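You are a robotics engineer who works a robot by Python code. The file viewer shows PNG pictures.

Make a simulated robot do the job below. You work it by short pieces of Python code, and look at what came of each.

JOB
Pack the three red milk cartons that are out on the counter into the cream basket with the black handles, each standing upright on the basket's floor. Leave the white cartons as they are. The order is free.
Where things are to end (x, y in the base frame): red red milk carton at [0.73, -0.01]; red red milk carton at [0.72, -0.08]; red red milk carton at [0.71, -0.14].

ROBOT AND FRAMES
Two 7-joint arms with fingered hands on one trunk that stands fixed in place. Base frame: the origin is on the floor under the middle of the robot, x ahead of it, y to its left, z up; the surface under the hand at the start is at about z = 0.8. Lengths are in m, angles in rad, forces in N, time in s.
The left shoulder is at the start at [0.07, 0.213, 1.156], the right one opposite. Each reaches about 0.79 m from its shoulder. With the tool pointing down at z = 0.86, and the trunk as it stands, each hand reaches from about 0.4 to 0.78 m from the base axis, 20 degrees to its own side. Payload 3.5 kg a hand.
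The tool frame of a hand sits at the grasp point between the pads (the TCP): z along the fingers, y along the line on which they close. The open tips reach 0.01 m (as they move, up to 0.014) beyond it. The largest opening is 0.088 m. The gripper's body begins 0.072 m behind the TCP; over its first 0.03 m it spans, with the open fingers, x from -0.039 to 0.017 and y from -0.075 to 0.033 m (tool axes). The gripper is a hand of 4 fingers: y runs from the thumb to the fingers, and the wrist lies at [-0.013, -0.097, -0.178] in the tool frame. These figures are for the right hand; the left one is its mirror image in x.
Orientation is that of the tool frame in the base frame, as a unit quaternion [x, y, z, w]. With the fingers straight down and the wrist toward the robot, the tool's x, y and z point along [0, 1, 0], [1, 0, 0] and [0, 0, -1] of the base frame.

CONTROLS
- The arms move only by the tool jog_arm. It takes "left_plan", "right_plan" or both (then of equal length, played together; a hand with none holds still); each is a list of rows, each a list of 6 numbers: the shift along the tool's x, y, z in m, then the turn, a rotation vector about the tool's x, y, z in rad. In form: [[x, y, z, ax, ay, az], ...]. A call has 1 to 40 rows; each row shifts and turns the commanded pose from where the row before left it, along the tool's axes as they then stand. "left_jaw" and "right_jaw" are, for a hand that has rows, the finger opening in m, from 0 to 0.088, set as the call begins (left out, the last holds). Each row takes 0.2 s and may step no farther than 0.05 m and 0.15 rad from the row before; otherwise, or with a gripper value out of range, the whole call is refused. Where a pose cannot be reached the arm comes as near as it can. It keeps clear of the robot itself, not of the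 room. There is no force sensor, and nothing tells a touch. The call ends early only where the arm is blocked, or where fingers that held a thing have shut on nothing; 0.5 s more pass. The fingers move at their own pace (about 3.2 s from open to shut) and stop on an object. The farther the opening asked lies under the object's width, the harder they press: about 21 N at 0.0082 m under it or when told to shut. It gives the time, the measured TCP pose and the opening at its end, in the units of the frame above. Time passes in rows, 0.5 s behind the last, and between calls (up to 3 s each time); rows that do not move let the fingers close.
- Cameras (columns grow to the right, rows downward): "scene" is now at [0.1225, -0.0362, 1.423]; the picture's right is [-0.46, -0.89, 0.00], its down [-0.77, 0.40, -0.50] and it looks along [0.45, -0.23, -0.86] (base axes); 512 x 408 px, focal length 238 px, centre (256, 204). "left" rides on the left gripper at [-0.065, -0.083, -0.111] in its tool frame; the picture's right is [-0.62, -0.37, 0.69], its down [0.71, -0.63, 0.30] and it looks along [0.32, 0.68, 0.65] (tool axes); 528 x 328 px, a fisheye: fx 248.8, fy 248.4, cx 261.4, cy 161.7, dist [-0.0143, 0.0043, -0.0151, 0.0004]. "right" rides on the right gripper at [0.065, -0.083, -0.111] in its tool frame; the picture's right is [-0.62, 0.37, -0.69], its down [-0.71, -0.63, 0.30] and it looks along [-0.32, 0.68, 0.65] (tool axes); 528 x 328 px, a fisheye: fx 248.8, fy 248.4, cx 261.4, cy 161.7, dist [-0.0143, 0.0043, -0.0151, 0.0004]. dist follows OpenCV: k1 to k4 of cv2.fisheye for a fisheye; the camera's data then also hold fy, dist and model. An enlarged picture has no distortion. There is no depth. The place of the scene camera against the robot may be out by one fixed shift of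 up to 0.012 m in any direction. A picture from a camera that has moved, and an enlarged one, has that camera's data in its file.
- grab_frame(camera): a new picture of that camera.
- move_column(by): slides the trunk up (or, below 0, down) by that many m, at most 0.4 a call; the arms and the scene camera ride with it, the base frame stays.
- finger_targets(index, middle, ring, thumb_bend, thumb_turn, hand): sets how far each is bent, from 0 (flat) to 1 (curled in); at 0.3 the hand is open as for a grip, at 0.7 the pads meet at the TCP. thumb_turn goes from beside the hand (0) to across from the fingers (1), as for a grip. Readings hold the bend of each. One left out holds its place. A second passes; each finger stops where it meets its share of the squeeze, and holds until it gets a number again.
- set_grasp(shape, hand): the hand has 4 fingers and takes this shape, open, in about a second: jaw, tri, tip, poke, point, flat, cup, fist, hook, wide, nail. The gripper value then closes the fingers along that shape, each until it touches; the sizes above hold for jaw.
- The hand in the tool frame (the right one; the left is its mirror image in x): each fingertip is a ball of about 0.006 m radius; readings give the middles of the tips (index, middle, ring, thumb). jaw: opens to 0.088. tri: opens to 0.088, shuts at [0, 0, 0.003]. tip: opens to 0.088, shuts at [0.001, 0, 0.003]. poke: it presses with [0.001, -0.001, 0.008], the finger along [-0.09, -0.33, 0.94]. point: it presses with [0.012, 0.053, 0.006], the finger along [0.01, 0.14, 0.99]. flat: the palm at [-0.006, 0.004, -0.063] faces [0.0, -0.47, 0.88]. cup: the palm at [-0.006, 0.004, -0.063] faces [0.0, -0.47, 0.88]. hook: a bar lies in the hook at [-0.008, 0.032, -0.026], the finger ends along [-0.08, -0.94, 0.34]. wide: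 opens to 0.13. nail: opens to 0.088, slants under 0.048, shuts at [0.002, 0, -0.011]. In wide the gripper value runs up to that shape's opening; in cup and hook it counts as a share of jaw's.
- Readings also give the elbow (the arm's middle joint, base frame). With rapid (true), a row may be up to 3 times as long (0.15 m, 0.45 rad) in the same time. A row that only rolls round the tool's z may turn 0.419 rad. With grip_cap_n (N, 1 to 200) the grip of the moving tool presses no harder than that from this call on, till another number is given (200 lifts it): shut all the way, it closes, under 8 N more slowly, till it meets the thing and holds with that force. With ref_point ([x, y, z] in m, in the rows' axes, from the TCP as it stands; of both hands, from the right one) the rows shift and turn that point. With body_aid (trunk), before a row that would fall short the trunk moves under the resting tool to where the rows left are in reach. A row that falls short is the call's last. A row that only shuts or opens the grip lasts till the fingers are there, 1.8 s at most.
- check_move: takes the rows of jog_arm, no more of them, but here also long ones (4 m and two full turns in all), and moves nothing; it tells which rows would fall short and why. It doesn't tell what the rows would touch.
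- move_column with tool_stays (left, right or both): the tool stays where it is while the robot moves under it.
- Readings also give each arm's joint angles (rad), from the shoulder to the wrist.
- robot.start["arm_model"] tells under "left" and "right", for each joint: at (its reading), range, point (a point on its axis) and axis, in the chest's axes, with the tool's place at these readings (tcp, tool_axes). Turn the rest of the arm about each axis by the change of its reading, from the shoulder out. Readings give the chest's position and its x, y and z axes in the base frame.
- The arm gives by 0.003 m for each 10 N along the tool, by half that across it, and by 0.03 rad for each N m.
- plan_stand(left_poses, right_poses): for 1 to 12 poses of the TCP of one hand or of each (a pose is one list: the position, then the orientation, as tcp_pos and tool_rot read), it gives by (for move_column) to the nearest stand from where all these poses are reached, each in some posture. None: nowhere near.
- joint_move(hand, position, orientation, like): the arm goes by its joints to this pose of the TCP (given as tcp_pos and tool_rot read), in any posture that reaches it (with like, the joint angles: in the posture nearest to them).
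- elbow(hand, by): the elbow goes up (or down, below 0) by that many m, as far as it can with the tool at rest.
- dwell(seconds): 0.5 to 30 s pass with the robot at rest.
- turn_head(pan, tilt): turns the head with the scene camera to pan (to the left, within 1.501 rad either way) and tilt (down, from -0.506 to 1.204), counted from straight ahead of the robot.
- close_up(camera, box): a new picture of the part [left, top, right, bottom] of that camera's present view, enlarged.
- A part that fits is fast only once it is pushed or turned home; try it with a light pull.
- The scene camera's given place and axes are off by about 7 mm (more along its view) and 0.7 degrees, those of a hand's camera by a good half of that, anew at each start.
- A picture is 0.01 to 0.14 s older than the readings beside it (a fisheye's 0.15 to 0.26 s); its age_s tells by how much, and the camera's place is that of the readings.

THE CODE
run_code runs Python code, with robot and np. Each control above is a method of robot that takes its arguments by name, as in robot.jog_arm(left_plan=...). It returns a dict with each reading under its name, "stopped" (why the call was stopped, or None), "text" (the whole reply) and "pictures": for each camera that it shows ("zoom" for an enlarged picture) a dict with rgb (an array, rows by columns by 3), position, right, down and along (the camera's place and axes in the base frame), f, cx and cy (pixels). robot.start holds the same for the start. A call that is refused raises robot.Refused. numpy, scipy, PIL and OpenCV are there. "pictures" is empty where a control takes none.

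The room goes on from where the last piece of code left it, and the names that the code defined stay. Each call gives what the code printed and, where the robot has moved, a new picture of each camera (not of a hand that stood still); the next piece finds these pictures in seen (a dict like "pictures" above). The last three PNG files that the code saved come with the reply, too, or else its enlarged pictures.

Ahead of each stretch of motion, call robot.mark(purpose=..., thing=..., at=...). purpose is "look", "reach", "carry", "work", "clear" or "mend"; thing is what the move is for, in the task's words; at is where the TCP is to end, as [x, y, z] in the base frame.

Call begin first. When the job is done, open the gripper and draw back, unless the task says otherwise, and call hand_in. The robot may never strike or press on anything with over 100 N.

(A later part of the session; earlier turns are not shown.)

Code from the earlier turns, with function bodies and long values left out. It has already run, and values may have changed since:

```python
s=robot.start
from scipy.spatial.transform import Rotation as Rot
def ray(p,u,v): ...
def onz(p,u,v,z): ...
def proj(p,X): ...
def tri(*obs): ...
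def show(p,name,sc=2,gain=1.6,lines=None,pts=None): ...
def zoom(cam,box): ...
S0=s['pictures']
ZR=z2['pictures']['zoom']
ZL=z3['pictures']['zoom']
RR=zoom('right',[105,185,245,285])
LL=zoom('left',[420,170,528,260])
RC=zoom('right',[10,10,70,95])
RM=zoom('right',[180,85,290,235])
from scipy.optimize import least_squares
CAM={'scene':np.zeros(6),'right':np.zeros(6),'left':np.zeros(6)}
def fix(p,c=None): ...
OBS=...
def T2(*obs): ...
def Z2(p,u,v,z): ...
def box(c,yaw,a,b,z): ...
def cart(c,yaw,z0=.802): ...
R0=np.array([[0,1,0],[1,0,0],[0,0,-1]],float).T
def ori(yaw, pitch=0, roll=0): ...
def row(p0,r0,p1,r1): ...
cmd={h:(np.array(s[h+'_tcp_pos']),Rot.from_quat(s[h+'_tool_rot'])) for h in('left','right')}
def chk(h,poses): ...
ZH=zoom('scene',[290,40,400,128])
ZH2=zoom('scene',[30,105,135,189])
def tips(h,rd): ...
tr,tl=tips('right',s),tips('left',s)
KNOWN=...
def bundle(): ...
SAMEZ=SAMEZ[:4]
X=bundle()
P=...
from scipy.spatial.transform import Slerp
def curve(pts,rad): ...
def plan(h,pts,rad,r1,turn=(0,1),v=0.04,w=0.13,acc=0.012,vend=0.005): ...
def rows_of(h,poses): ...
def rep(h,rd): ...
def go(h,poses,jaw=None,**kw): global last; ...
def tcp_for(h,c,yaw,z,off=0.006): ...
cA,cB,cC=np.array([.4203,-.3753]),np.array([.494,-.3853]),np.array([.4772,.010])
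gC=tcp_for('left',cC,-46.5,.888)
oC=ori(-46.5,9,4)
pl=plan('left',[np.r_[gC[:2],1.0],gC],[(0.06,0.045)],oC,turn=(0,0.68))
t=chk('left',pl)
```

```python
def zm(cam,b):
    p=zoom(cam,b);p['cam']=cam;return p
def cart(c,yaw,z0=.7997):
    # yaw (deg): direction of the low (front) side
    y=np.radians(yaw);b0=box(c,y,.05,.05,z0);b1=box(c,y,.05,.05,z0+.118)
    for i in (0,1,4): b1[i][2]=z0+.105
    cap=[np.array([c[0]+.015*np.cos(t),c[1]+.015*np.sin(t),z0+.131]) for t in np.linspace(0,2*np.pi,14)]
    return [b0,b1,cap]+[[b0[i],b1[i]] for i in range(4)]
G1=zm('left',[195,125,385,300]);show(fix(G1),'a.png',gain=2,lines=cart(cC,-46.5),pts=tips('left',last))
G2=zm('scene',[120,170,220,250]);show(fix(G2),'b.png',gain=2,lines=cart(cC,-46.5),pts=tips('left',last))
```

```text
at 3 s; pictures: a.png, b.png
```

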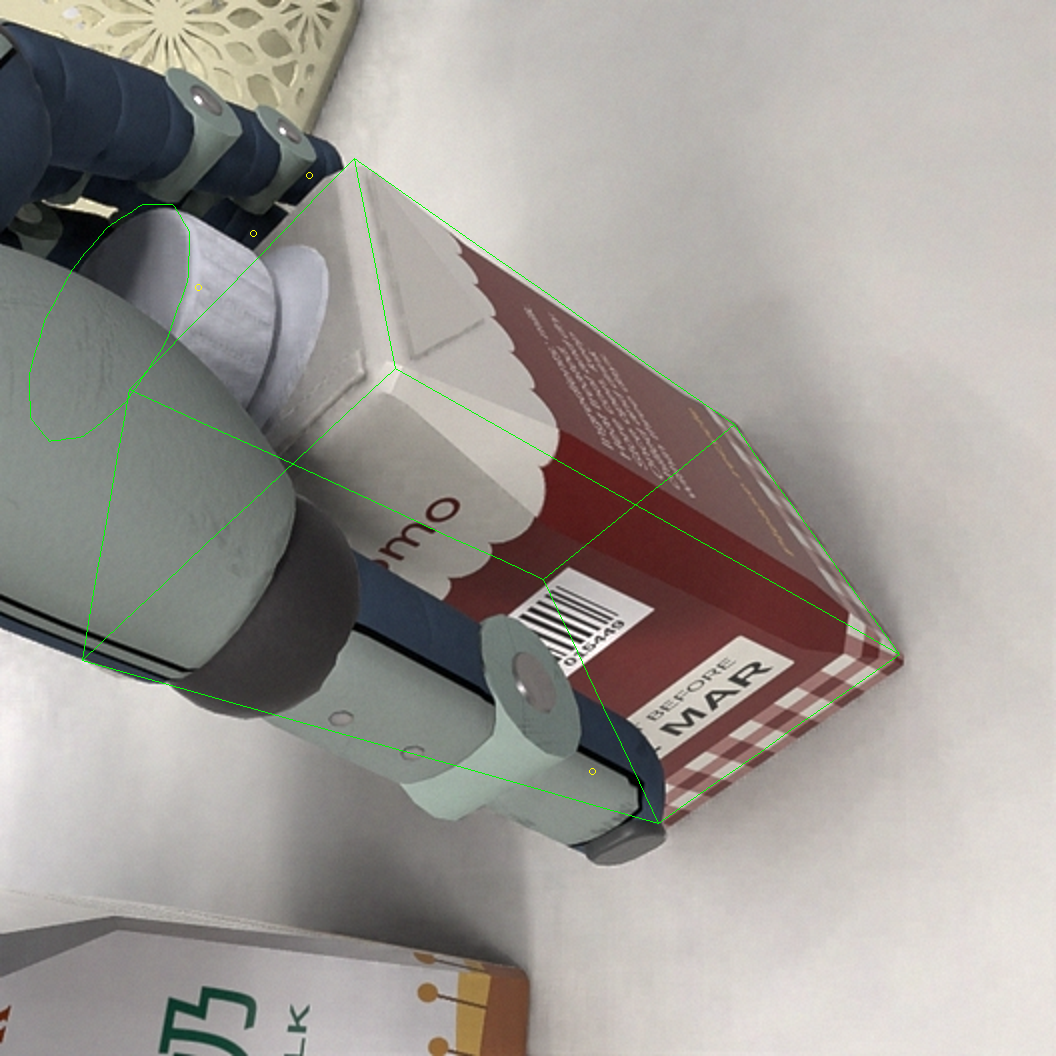

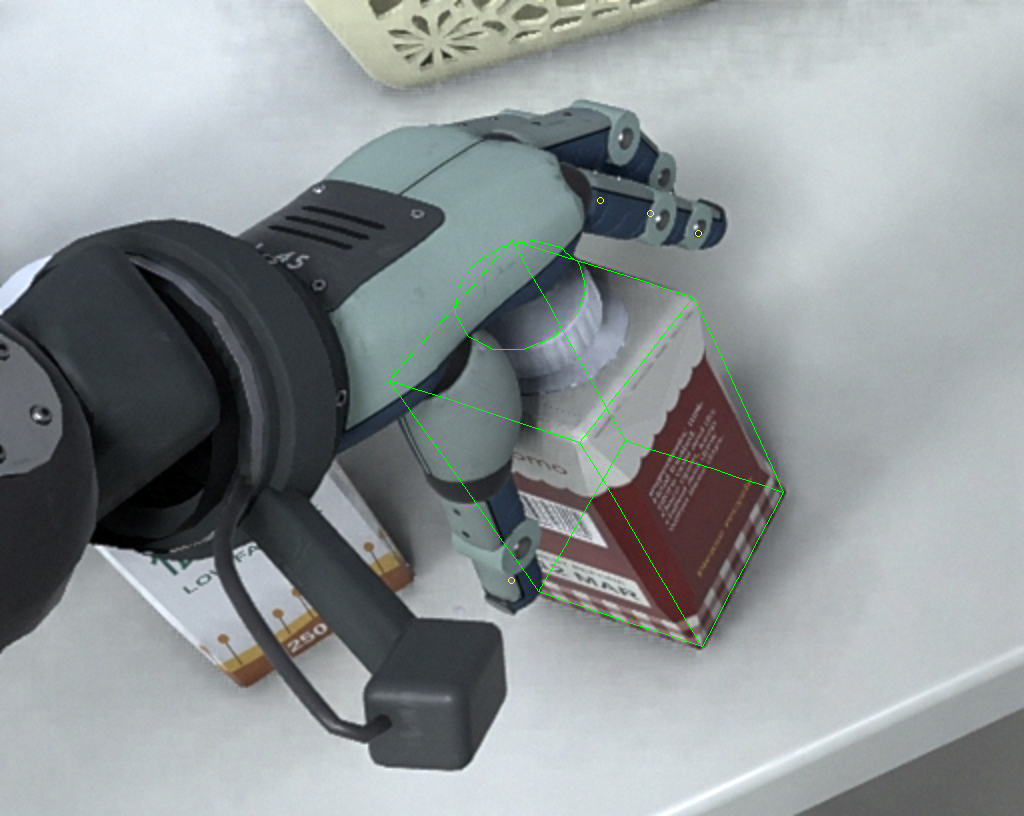

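```python
go('left',[cmd['left']],jaw=0.0,grip_cap_n=14)
G1=zm('left',[195,125,385,300]);show(fix(G1),'a.png',gain=2,lines=cart(cC,-46.5),pts=tips('left',last))
G2=zm('scene',[120,170,220,250]);show(fix(G2),'b.png',gain=2,lines=cart(cC,-46.5),pts=tips('left',last))
print(last['text'])
```

```text
t 6.2 stopped None | pos [0.4721, 0.0059, 0.8878] err [-0.0007  0.     -0.0002] roterr [0.003 0.001 0.004]
 width 0.0464 bend [0.51, 0.5, 0.49, 0.48, 1.0] tips [[-0.0045, 0.0271, 0.003], [0.0084, 0.028, 0.0027], [0.0234, 0.0287, 0.0001], [-0.0008, -0.0316, 0.0037]]
 q [2.182, 0.126, 0.377, 2.012, -0.216, 0.346, -0.784] elbow [0.3254, 0.238, 1.3024] chest [0.0033, -0.0002, 1.1553]
clock: 6.2
left_tcp_pos: [0.4721, 0.0059, 0.8878]
left_tool_rot: [0.924, 0.374, -0.003, 0.084]
left_grip_width: 0.0464
left_shape: jaw
left_bend: [0.51, 0.5, 0.49, 0.48, 1.0]
left_fingertips: [[-0.0045, 0.0271, 0.003], [0.0084, 0.028, 0.0027], [0.0234, 0.0287, 0.0001], [-0.0008, -0.0316, 0.0037]]
left_joint angles: [2.182, 0.126, 0.377, 2.012, -0.216, 0.346, -0.784]
left_elbow: [0.3254, 0.238, 1.3024]
right_tcp_pos: [0.4212, -0.3363, 1.1192]
right_tool_rot: [0.708, 0.706, -0.001, -0.001]
right_grip_width: 0.0878
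right_shape: jaw
right_bend: [0.3, 0.3, 0.3, 0.3, 0.97]
right_fingertips: [[0.0043, 0.0487, 0.0012], [-0.0094, 0.0504, 0.0036], [-0.0232, 0.0495, -0.0007], [0.0, -0.05, 0.0005]]
right_joint angles: [2.782, -0.293, -1.03, 2.164, -0.981, -0.258, -0.229]
right_elbow: [0.1849, -0.152, 1.421]
left joints allow a turn about the tool's z of: [2.793, -1.92]
trunk travel left (down, up): [-0.719, 0.121]
chest position: [0.0033, -0.0002, 1.1553]
chest axes: [[1.0, 0.0, -0.003], [0.0, 1.0, 0.0004], [0.003, -0.0004, 1.0]]
head pan, tilt: [-0.48, 1.042]
at 6 s; pictures: scene, left, a.png, b.png
```

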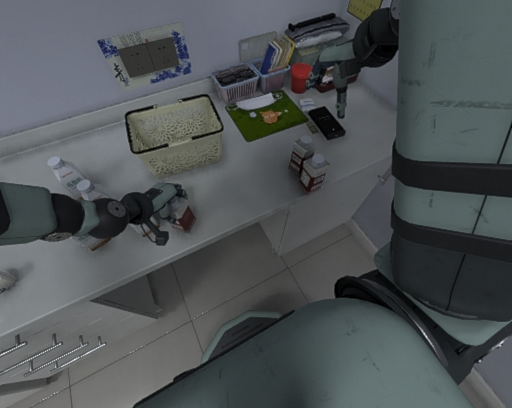

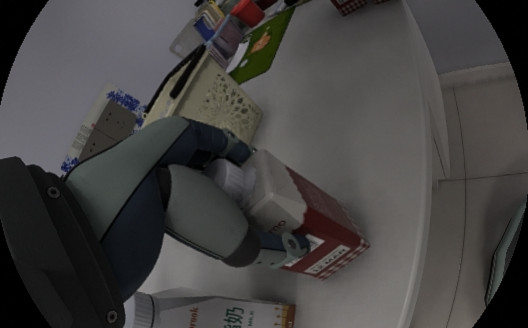

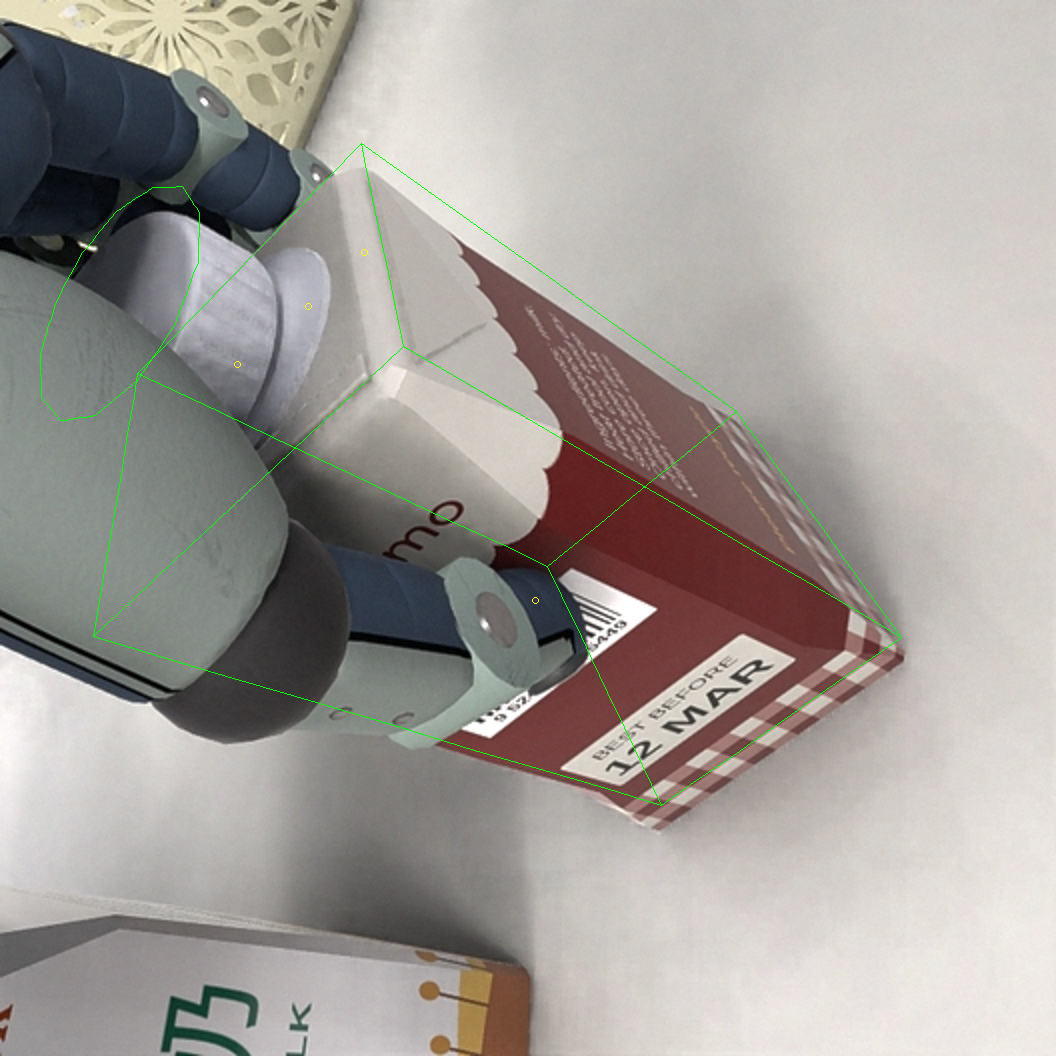

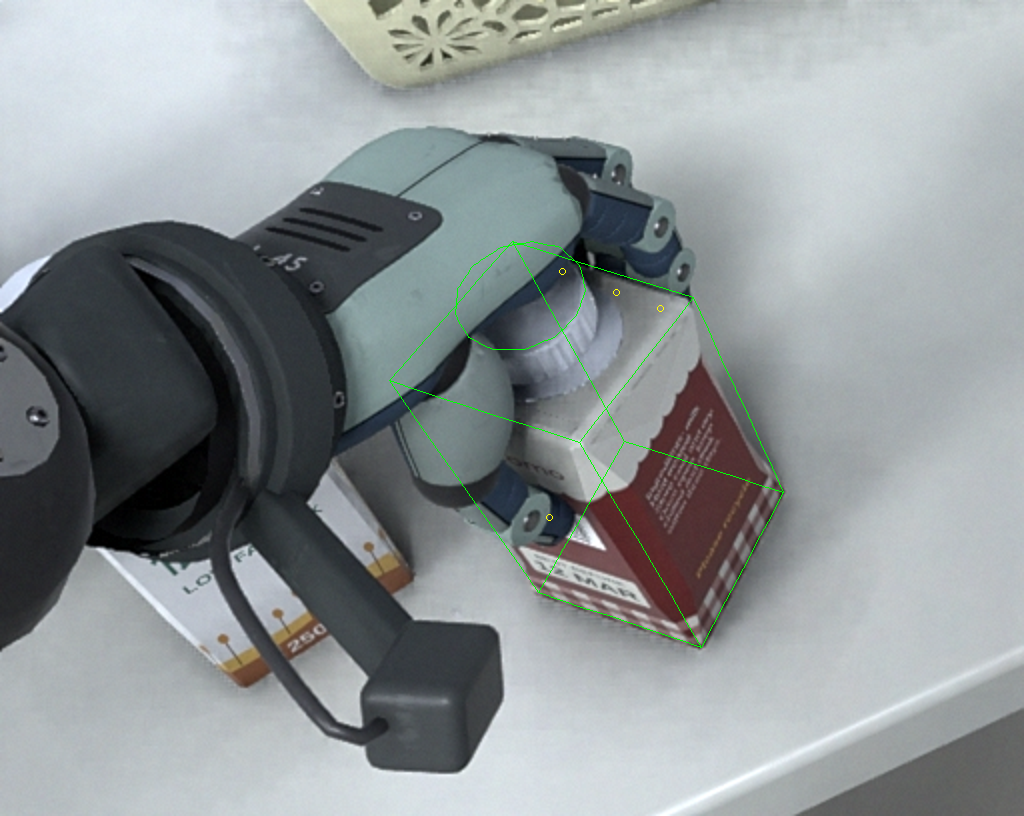

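```python
BYD=-6.5; BC=np.array([.721,-.0765]); ax=np.array([np.sin(np.radians(6.5)),np.cos(np.radians(6.5))])
sL,sM,sR=BC+.0655*ax,BC-.001*ax,BC-.066*ax
print(sL,sM,sR)
pL=tcp_for('left',sL,BYD,1.04); oL=ori(BYD,9,4)
pl=plan('left',[np.r_[gC[:2],1.068],np.r_[pL[:2],1.068],pL],[(0.12,0.10),(0.045,0.026)],oL,turn=(0.17,0.85),acc=0.01)
print(len(pl),np.array([p for p,_ in pl]).round(3)); t=chk('left',pl);print(t)
bl=[box(BC,np.radians(BYD),.16,.25,.935),box(BC,np.radians(BYD),.135,.21,.803)]
if t.startswith('every row'):
    robot.mark(purpose='carry',thing='red milk carton',at=[float(pL[0]),float(pL[1]),0.891])
    go('left',pl)
    G1=zm('left',[195,125,385,300]);show(fix(G1),'a.png',gain=2,lines=cart(sL,BYD,.7997+1.04-.888))
    G2=zm('scene',[100,70,240,182]);show(fix(G2),'b.png',gain=2,lines=cart(sL,BYD,.7997+1.04-.888)+bl)
```

```text
[ 0.72841481 -0.01142104] [ 0.7208868  -0.07749357] [ 0.71352859 -0.14207574]
15 [[ 0.473  0.006  0.895]
 [ 0.473  0.006  0.911]
 [ 0.473  0.006  0.937]
 [ 0.474  0.006  0.973]
 [ 0.482  0.005  1.011]
 [ 0.503  0.003  1.044]
 [ 0.536  0.     1.063]
 [ 0.574 -0.003  1.068]
 [ 0.613 -0.007  1.068]
 [ 0.651 -0.01   1.068]
 [ 0.683 -0.013  1.068]
 [ 0.708 -0.016  1.065]
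 [ 0.723 -0.017  1.056]
 [ 0.728 -0.017  1.045]
 [ 0.728 -0.017  1.04 ]]
every row is in reach
left fingertips at the last pose, as now bent (base frame): [[0.753, -0.025, 1.043], [0.756, -0.011, 1.042], [0.758, 0.003, 1.044], [0.696, -0.014, 1.033]]
t 10.4 stopped None | pos [0.7263, -0.018, 1.0412] err [-0.0014 -0.0006  0.0012] roterr [ 0.    -0.001  0.002]
 width 0.0462 bend [0.5, 0.5, 0.5, 0.48, 1.0] tips [[-0.0045, 0.0271, 0.003], [0.0084, 0.028, 0.0027], [0.0234, 0.0287, 0.0001], [-0.0008, -0.0316, 0.0037]]
 q [2.037, -0.284, 0.34, 0.73, 0.318, -0.447, -0.023] elbow [0.3329, 0.1208, 1.2547] chest [0.004, -0.0009, 1.1557]
at 10 s; pictures: scene, left, a.png, b.png
```

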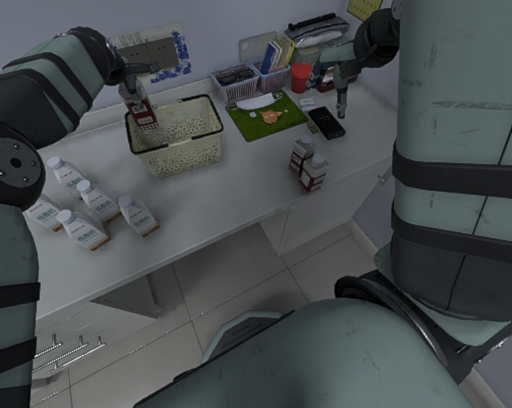

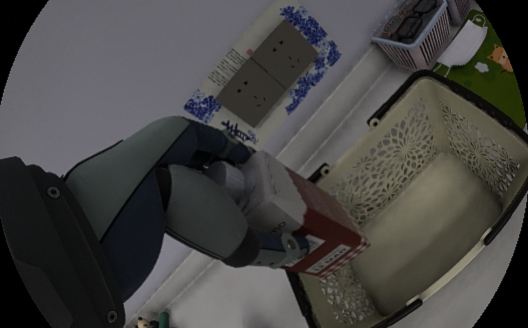

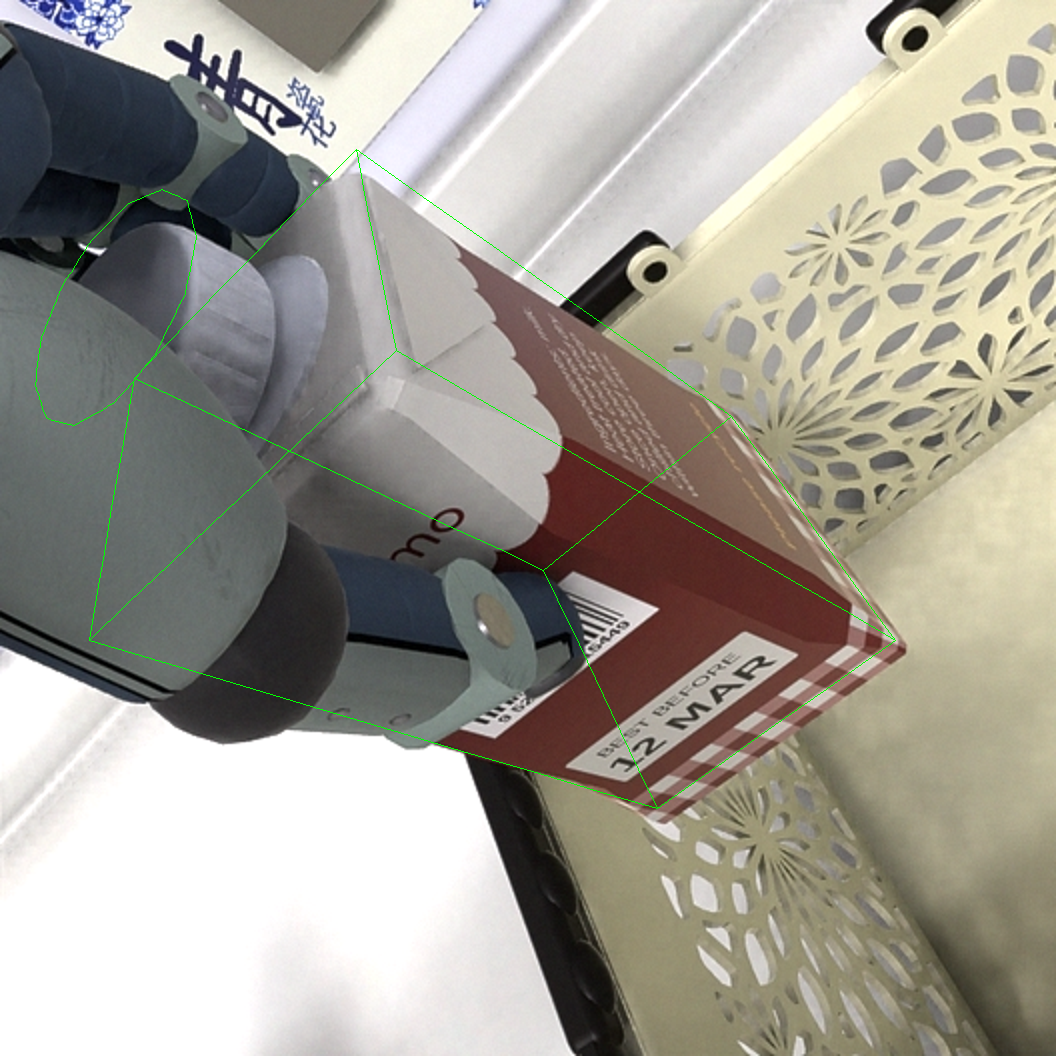

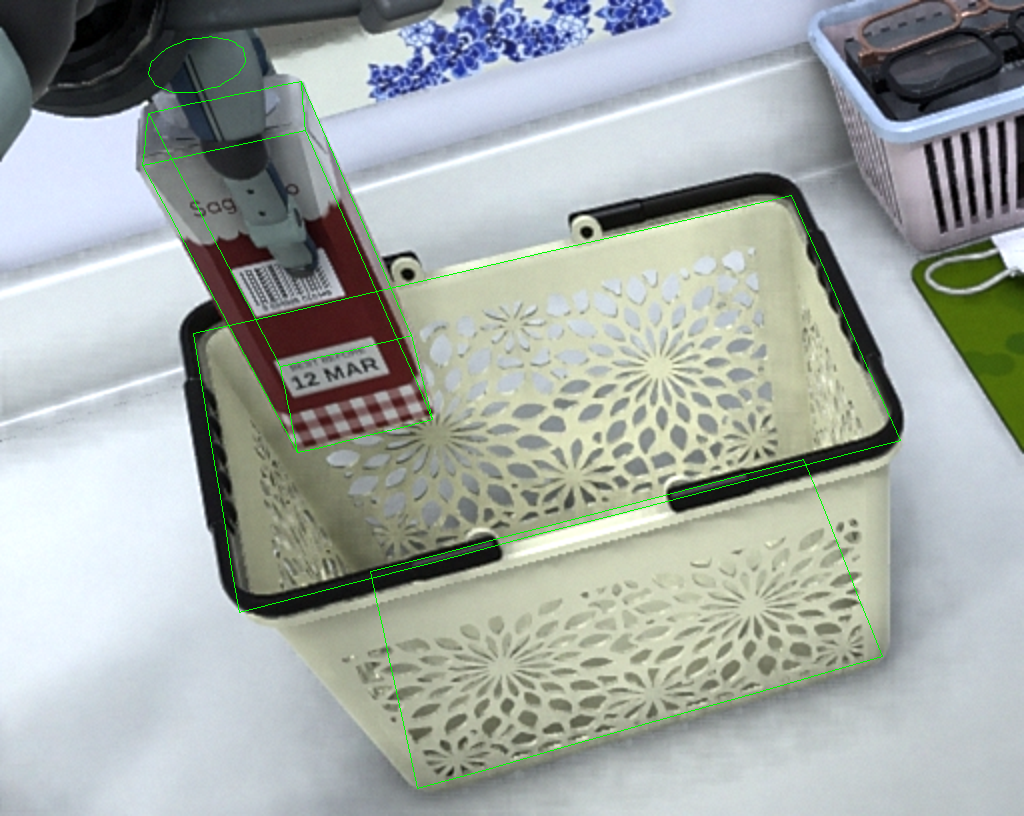

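```python
F=robot.grab_frame(camera='left')['pictures']['left'];F['cam']='left'
show(fix(F),'a.png',sc=3,gain=2,lines=bl+[box(c,np.radians(BYD),.05,.05,.803) for c in (sL,sM,sR)],pts=[X[k] for k in('hL','hR','fL','fR','fT','fM')])
```

```text
at 10 s; pictures: a.png
```

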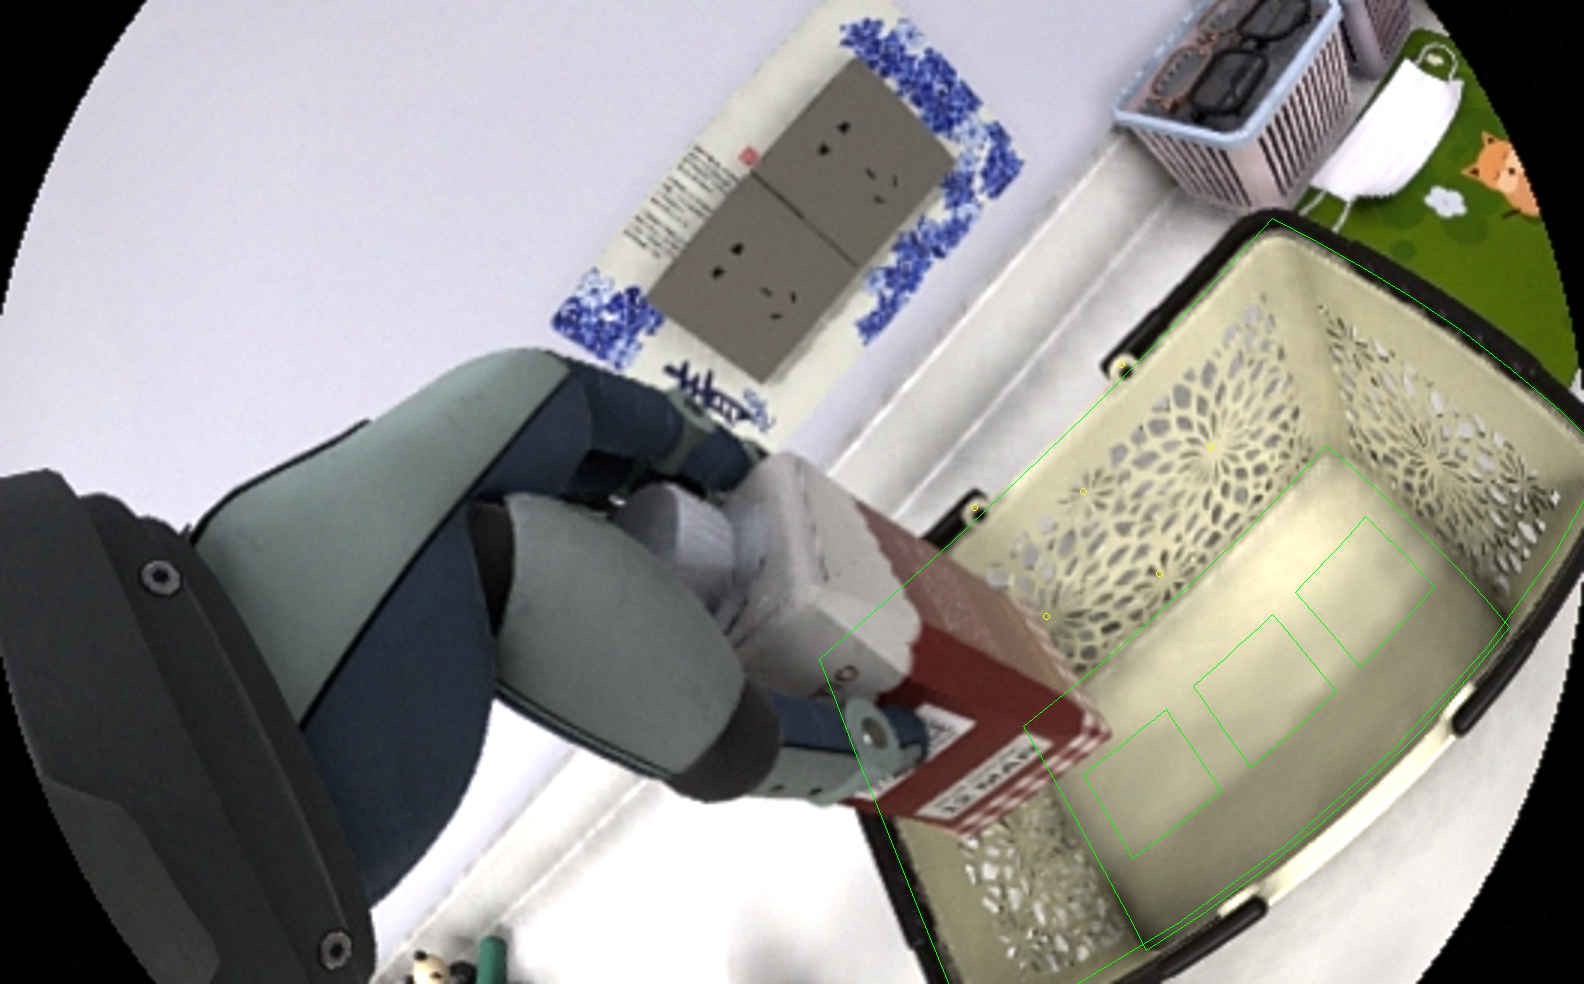

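```python
dL=np.r_[pL[0]+.001,pL[1],0.8895]
pl=plan('left',[dL],[],oL,acc=0.009,v=0.03,vend=0.003)
print(len(pl),np.array([p[2] for p,_ in pl]).round(3)); t=chk('left',pl);print(t)
if t.startswith('every row'):
    go('left',pl)
    G1=zm('left',[195,125,385,300]);show(fix(G1),'a.png',gain=2,lines=cart(sL,BYD,.803))
    G2=zm('scene',[100,70,240,182]);show(fix(G2),'b.png',gain=2,lines=cart(sL,BYD,.803)+bl)
```

```text
9 [1.034 1.019 0.995 0.966 0.938 0.917 0.902 0.892 0.89 ]
every row is in reach
left fingertips at the last pose, as now bent (base frame): [[0.755, -0.025, 0.893], [0.757, -0.011, 0.892], [0.759, 0.003, 0.894], [0.697, -0.014, 0.883]]
t 12.6 stopped None | pos [0.7266, -0.0162, 0.892] err [-0.0021  0.0012  0.0025] roterr [-0.001 -0.003  0.001]
 width 0.0452 bend [0.5, 0.5, 0.5, 0.48, 1.0] tips [[-0.0045, 0.0271, 0.003], [0.0084, 0.028, 0.0027], [0.0234, 0.0287, 0.0001], [-0.0008, -0.0316, 0.0037]]
 q [1.705, -0.307, 0.26, 0.62, 0.272, -0.237, -0.023] elbow [0.3496, 0.119, 1.1653] chest [0.0039, -0.0011, 1.1558]
at 13 s; pictures: scene, left, a.png, b.png
```

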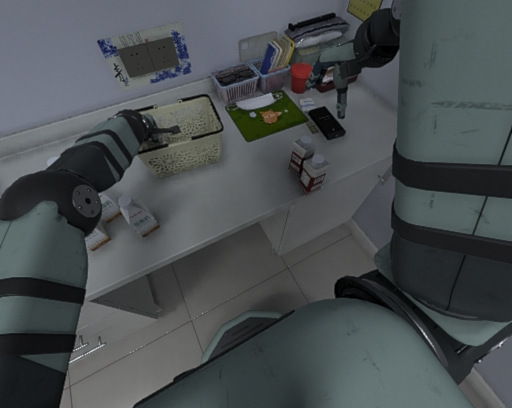

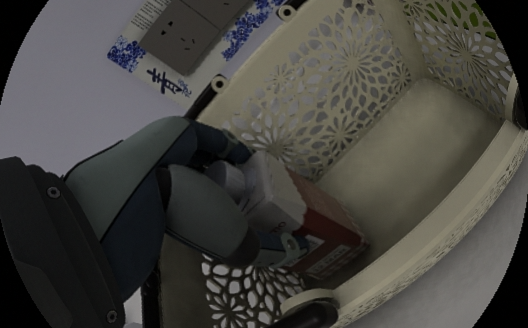

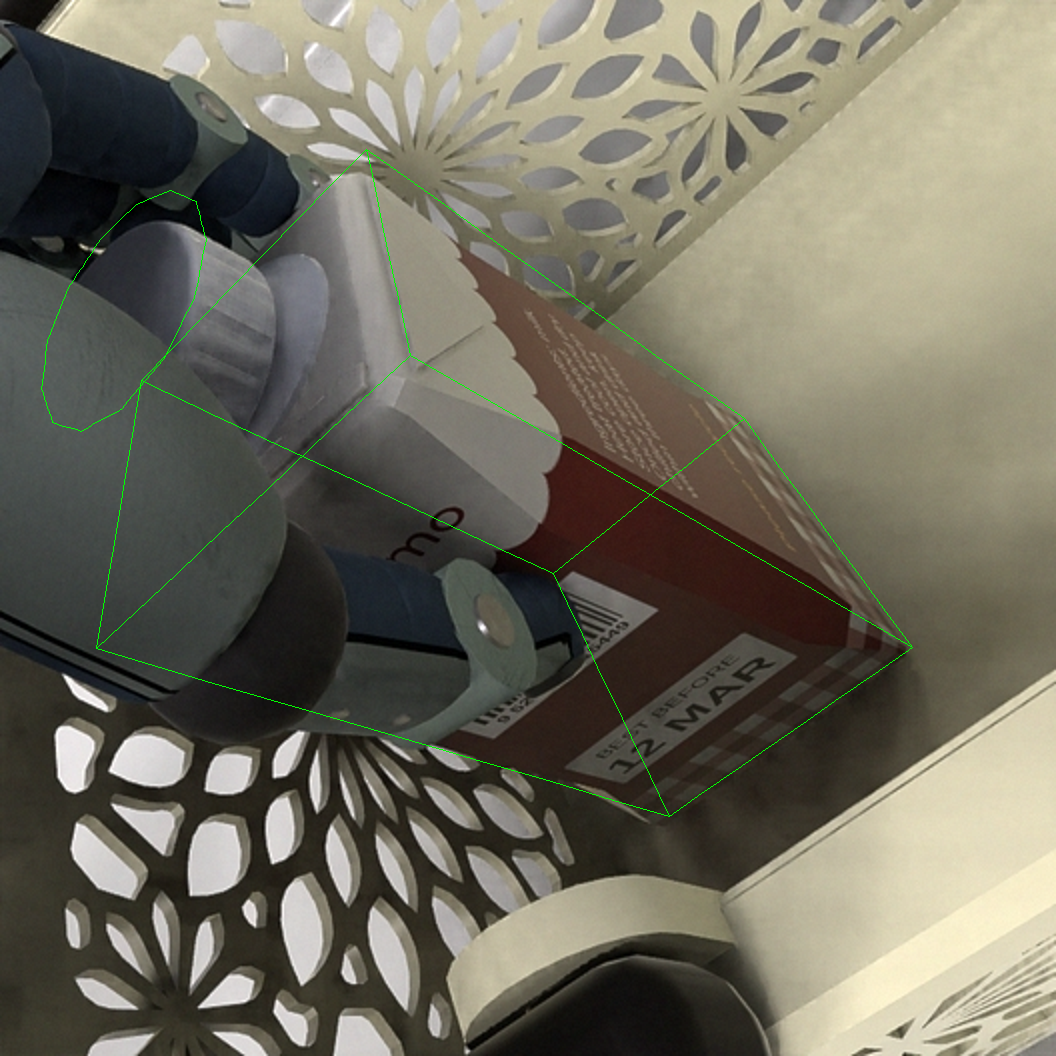

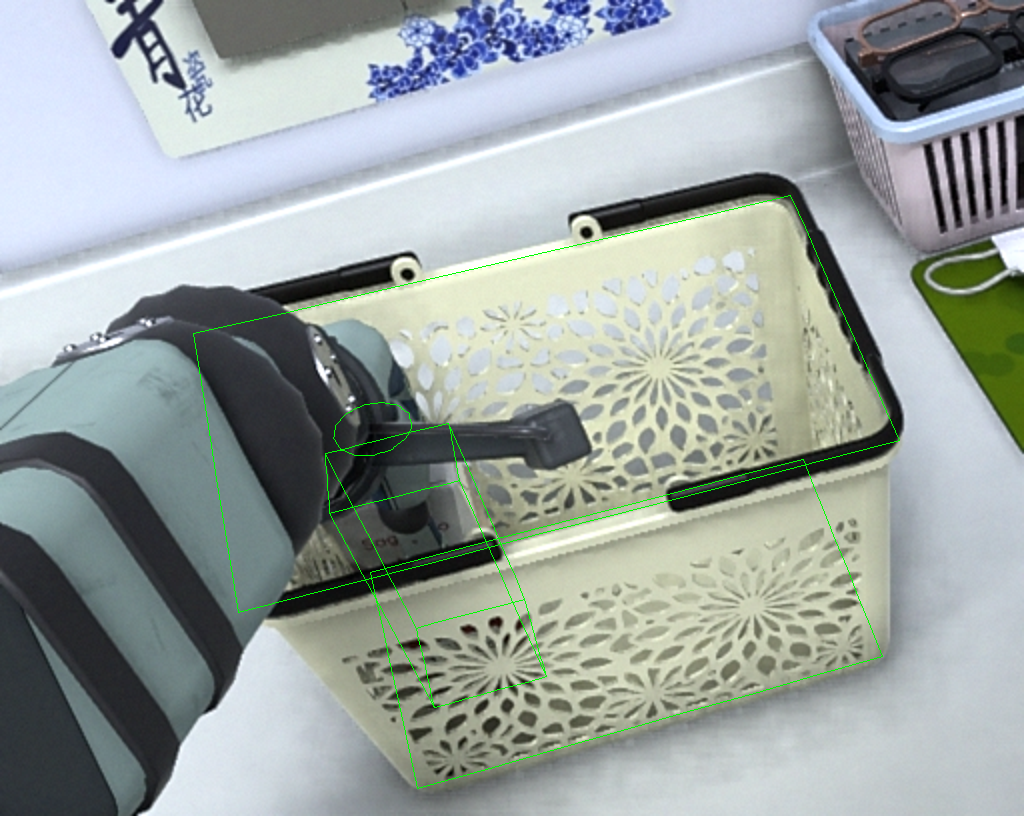

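```python
go('left',[(dL-[0,0,.002],oL)])
G0=zm('left',[195,125,385,300]);show(fix(G0),'b.png',gain=2,lines=cart(sL,BYD,.803))
parkL=np.array([.56,.17,1.06])
robot.mark(purpose='clear',thing='red milk carton',at=parkL.tolist())
go('left',[cmd['left']],jaw=0.078)
G1=zm('left',[195,125,385,300]);show(fix(G1),'a.png',gain=2,lines=cart(sL,BYD,.803))
```

```text
t 13.0 stopped None | pos [0.7271, -0.0164, 0.8915] err [-0.0016  0.001   0.004 ] roterr [-0.001 -0.003  0.001]
 width 0.0449 bend [0.5, 0.5, 0.5, 0.49, 1.0] tips [[-0.0051, 0.0283, 0.0028], [0.0084, 0.028, 0.0027], [0.0234, 0.0287, 0.0001], [-0.0008, -0.0316, 0.0037]]
 q [1.698, -0.309, 0.258, 0.606, 0.274, -0.244, -0.023] elbow [0.3511, 0.116, 1.165] chest [0.0038, -0.001, 1.1557]
t 14.4 stopped None | pos [0.7284, -0.0173, 0.8898] err [-0.0003  0.0001  0.0023] roterr [ 0.    -0.001  0.002]
 width 0.0795 bend [0.33, 0.35, 0.35, 0.34, 0.98] tips [[-0.0048, 0.0446, 0.0036], [0.0097, 0.0438, 0.0043], [0.0226, 0.0447, 0.0003], [-0.0007, -0.0465, 0.002]]
 q [1.693, -0.311, 0.257, 0.602, 0.272, -0.244, -0.024] elbow [0.3483, 0.1167, 1.1637] chest [0.0037, -0.001, 1.1557]
at 14 s; pictures: scene, left, b.png, a.png
```

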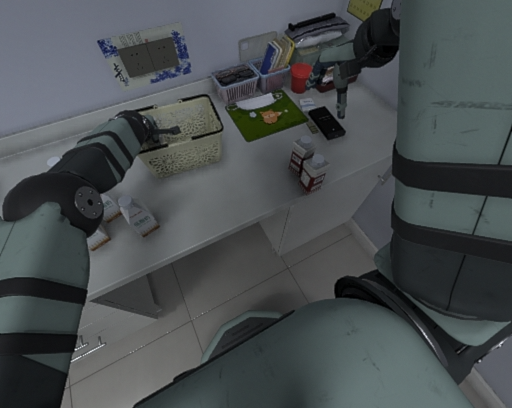

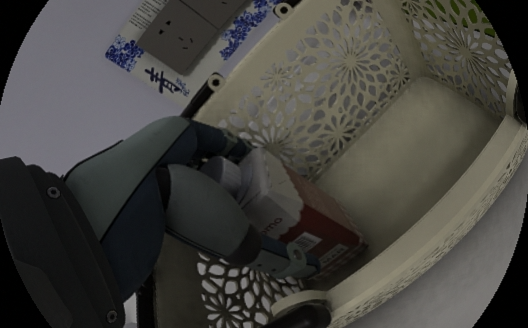

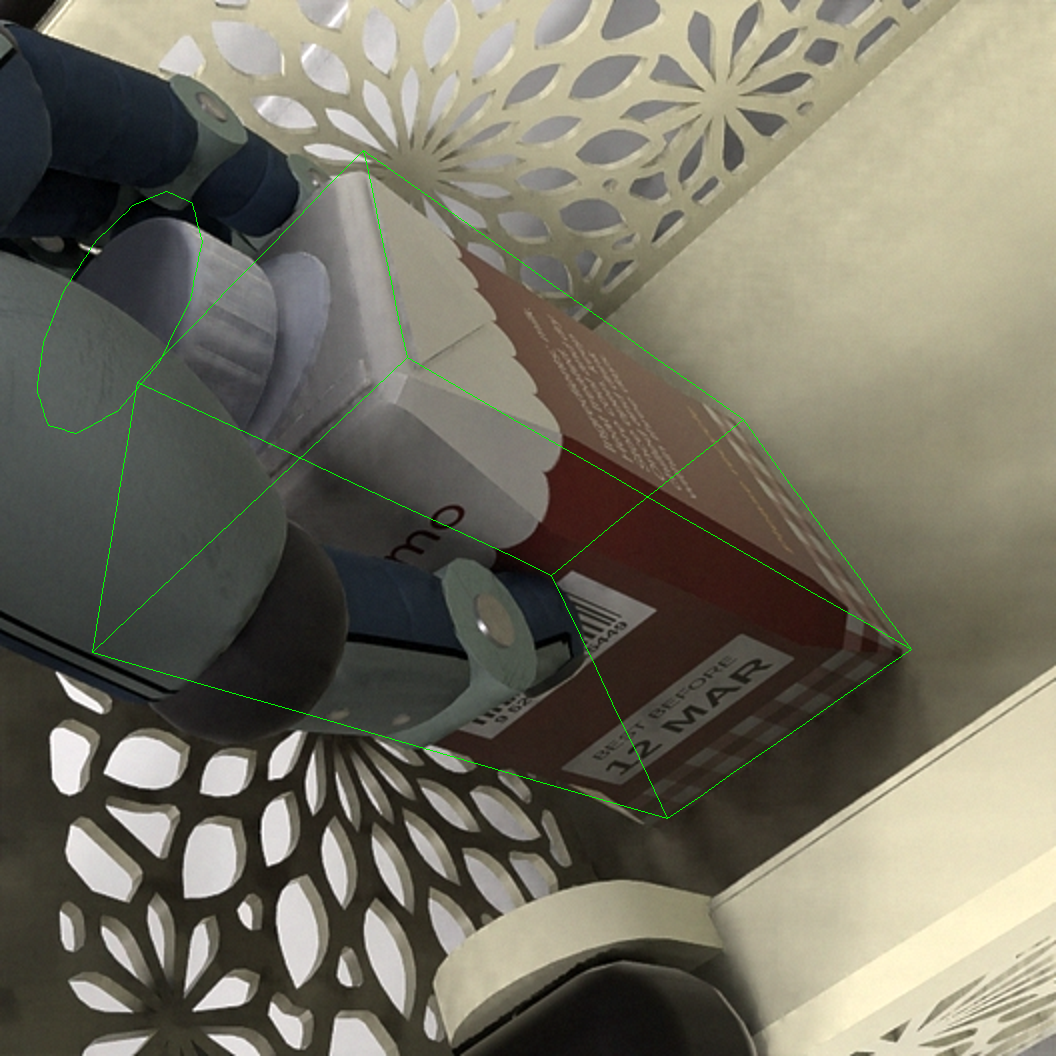

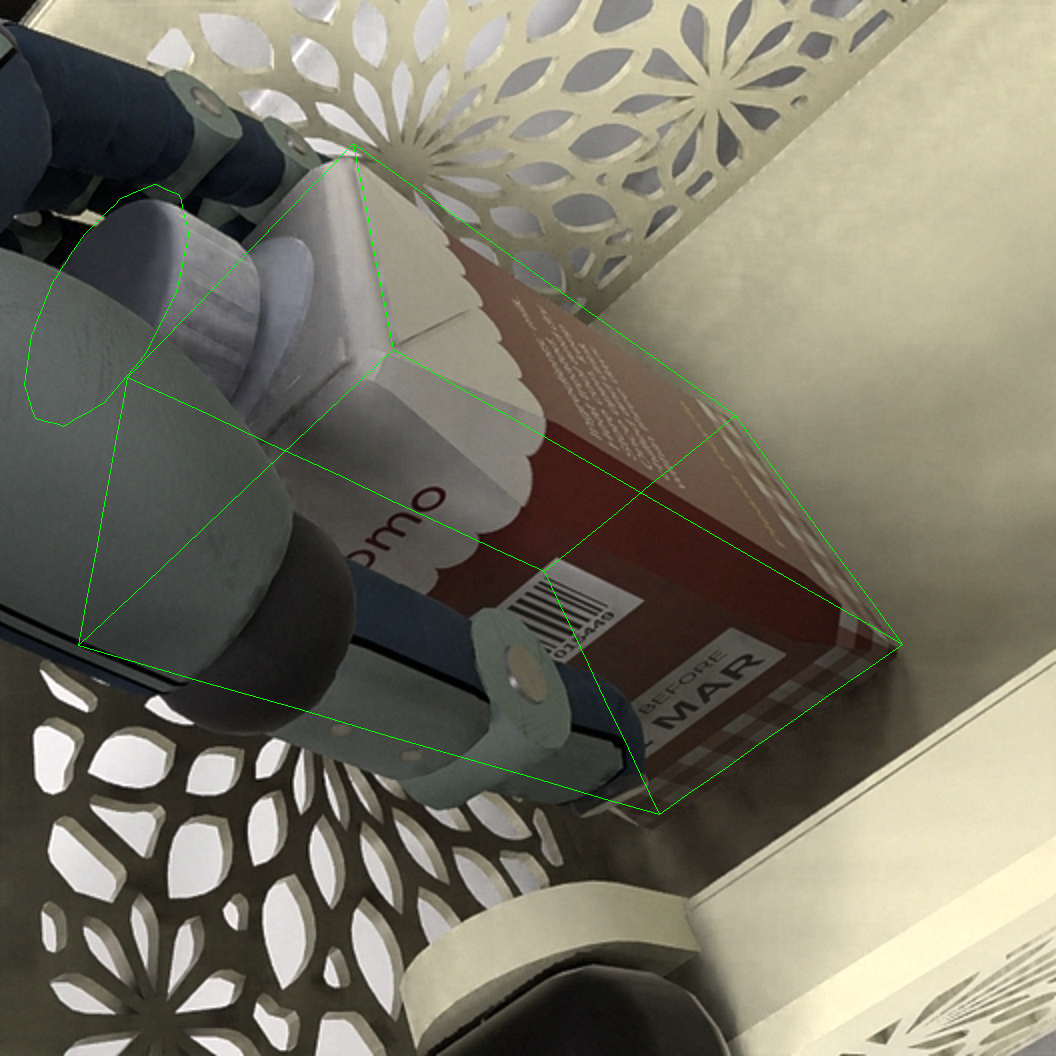

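```python
pl=plan('left',[np.r_[dL[:2],1.05],parkL],[(0.065,0.08)],ori(-6.5,5,0),turn=(0.35,1),acc=0.012)
print(len(pl),np.array([p for p,_ in pl]).round(3)); t=chk('left',pl);print(t)
if t.startswith('every row'): go('left',pl)
print('right wall',onz(fix(S0['scene']),1170/3,320/3,.8),onz(fix(S0['scene']),1170/3,468/3,.8))
gA=tcp_for('right',cA,91,.888); oA=ori(91,9,-4)
plA=plan('right',[np.r_[gA[:2],1.0],gA],[(0.04,0.03)],oA,turn=(0,0.6),w=0.14)
print(len(plA),np.array([p for p,_ in plA]).round(3)); print(chk('right',plA))
G2=zm('scene',[270,125,360,197]);show(fix(G2),'b.png',gain=2,lines=cart(cA,1)+cart(cB,14.8-90))
```

```text
14 [[ 0.729 -0.017  0.895]
 [ 0.729 -0.017  0.915]
 [ 0.729 -0.017  0.946]
 [ 0.729 -0.017  0.983]
 [ 0.723 -0.011  1.02 ]
 [ 0.704  0.01   1.044]
 [ 0.68   0.037  1.053]
 [ 0.654  0.065  1.054]
 [ 0.629  0.093  1.056]
 [ 0.605  0.12   1.057]
 [ 0.585  0.142  1.058]
 [ 0.572  0.157  1.059]
 [ 0.563  0.166  1.06 ]
 [ 0.56   0.17   1.06 ]]
every row is in reach
left fingertips at the last pose, as now bent (base frame): [[0.603, 0.16, 1.062], [0.604, 0.175, 1.061], [0.606, 0.188, 1.066], [0.514, 0.175, 1.055]]
t 17.7 stopped None | pos [0.5564, 0.169, 1.0614] err [-0.0036 -0.001   0.0014] roterr [-0.005  0.001  0.001]
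 width 0.0796 bend [0.33, 0.35, 0.35, 0.34, 0.98] tips [[-0.0048, 0.0446, 0.0036], [0.0097, 0.0438, 0.0043], [0.0226, 0.0447, 0.0003], [-0.0007, -0.0465, 0.002]]
 q [2.704, 0.216, 0.267, 1.932, 0.253, -0.056, -0.185] elbow [0.2173, 0.2675, 1.405] chest [0.0032, -0.0011, 1.1549]
right wall [ 0.5914183  -0.87406472  0.8       ] [ 0.39813266 -0.69086578  0.8       ]
18 [[ 0.42  -0.338  1.115]
 [ 0.42  -0.341  1.106]
 [ 0.419 -0.344  1.095]
 [ 0.419 -0.348  1.084]
 [ 0.418 -0.351  1.074]
 [ 0.418 -0.354  1.064]
 [ 0.417 -0.357  1.055]
 [ 0.417 -0.36   1.046]
 [ 0.416 -0.363  1.037]
 [ 0.416 -0.366  1.027]
 [ 0.415 -0.369  1.016]
 [ 0.415 -0.372  1.004]
 [ 0.414 -0.374  0.988]
 [ 0.414 -0.375  0.956]
 [ 0.414 -0.375  0.927]
 [ 0.414 -0.375  0.906]
 [ 0.414 -0.375  0.893]
 [ 0.414 -0.375  0.888]]
every row is in reach
right fingertips at the last pose, as now bent (base frame): [[0.41, -0.326, 0.894], [0.424, -0.325, 0.892], [0.438, -0.325, 0.894], [0.416, -0.424, 0.879]]
at 18 s; pictures: scene, left, b.png
```

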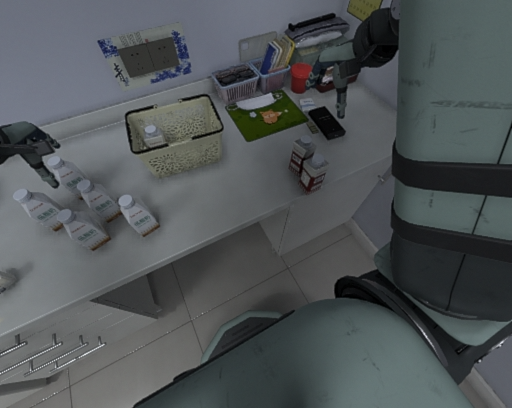

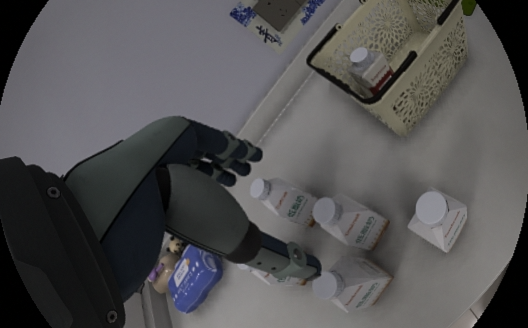

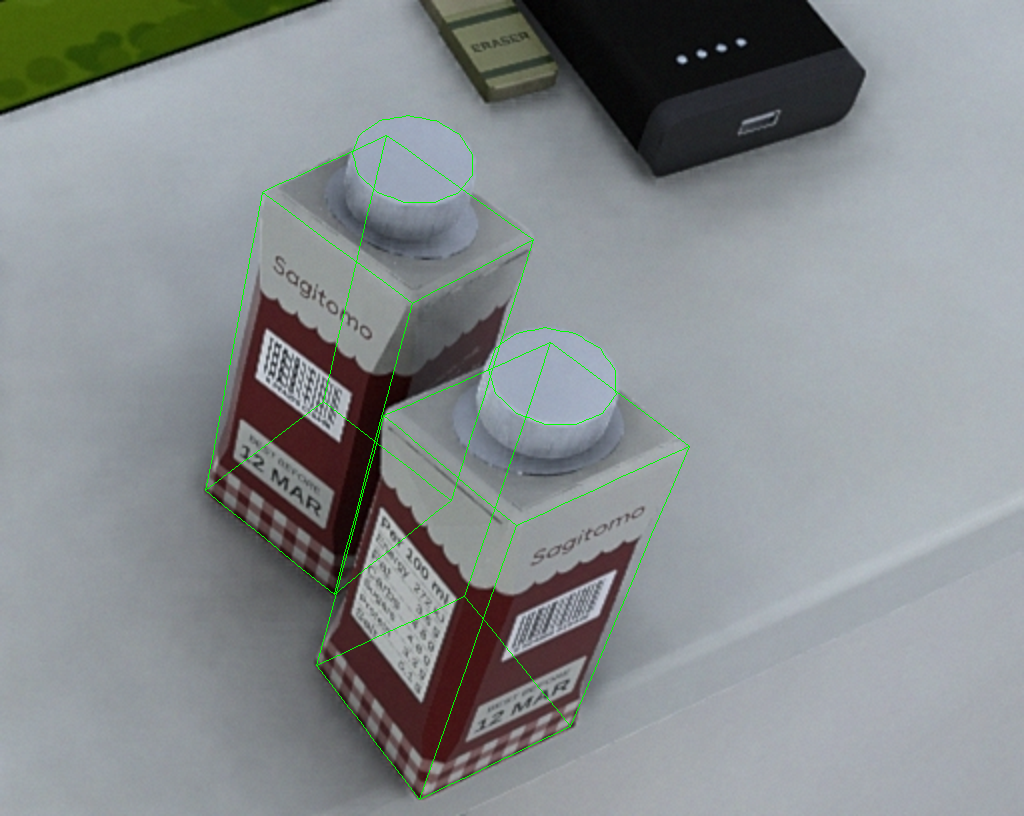

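```python
robot.mark(purpose='reach',thing='red milk carton',at=gA.tolist())
go('right',plA,jaw=0.088)
G1=zm('right',[140,125,330,300]);show(fix(G1),'a.png',gain=2,lines=cart(cA,1)+cart(cB,14.8-90),pts=tips('right',last))
G2=zm('scene',[270,120,380,208]);show(fix(G2),'b.png',gain=2,lines=cart(cA,1),pts=tips('right',last))
```

```text
t 22.6 stopped None | pos [0.4164, -0.3747, 0.8884] err [0.0021 0.0007 0.0004] roterr [-0.002 -0.001  0.   ]
 width 0.0878 bend [0.3, 0.3, 0.3, 0.3, 0.97] tips [[0.0043, 0.0487, 0.0012], [-0.0094, 0.0504, 0.0036], [-0.0232, 0.0495, -0.0007], [0.0, -0.05, 0.0005]]
 q [2.063, 0.719, -0.37, 1.29, -1.155, -1.018, -1.454] elbow [0.2725, -0.4149, 1.2338] chest [0.0021, -0.0015, 1.1558]
at 23 s; pictures: scene, right, a.png, b.png
```

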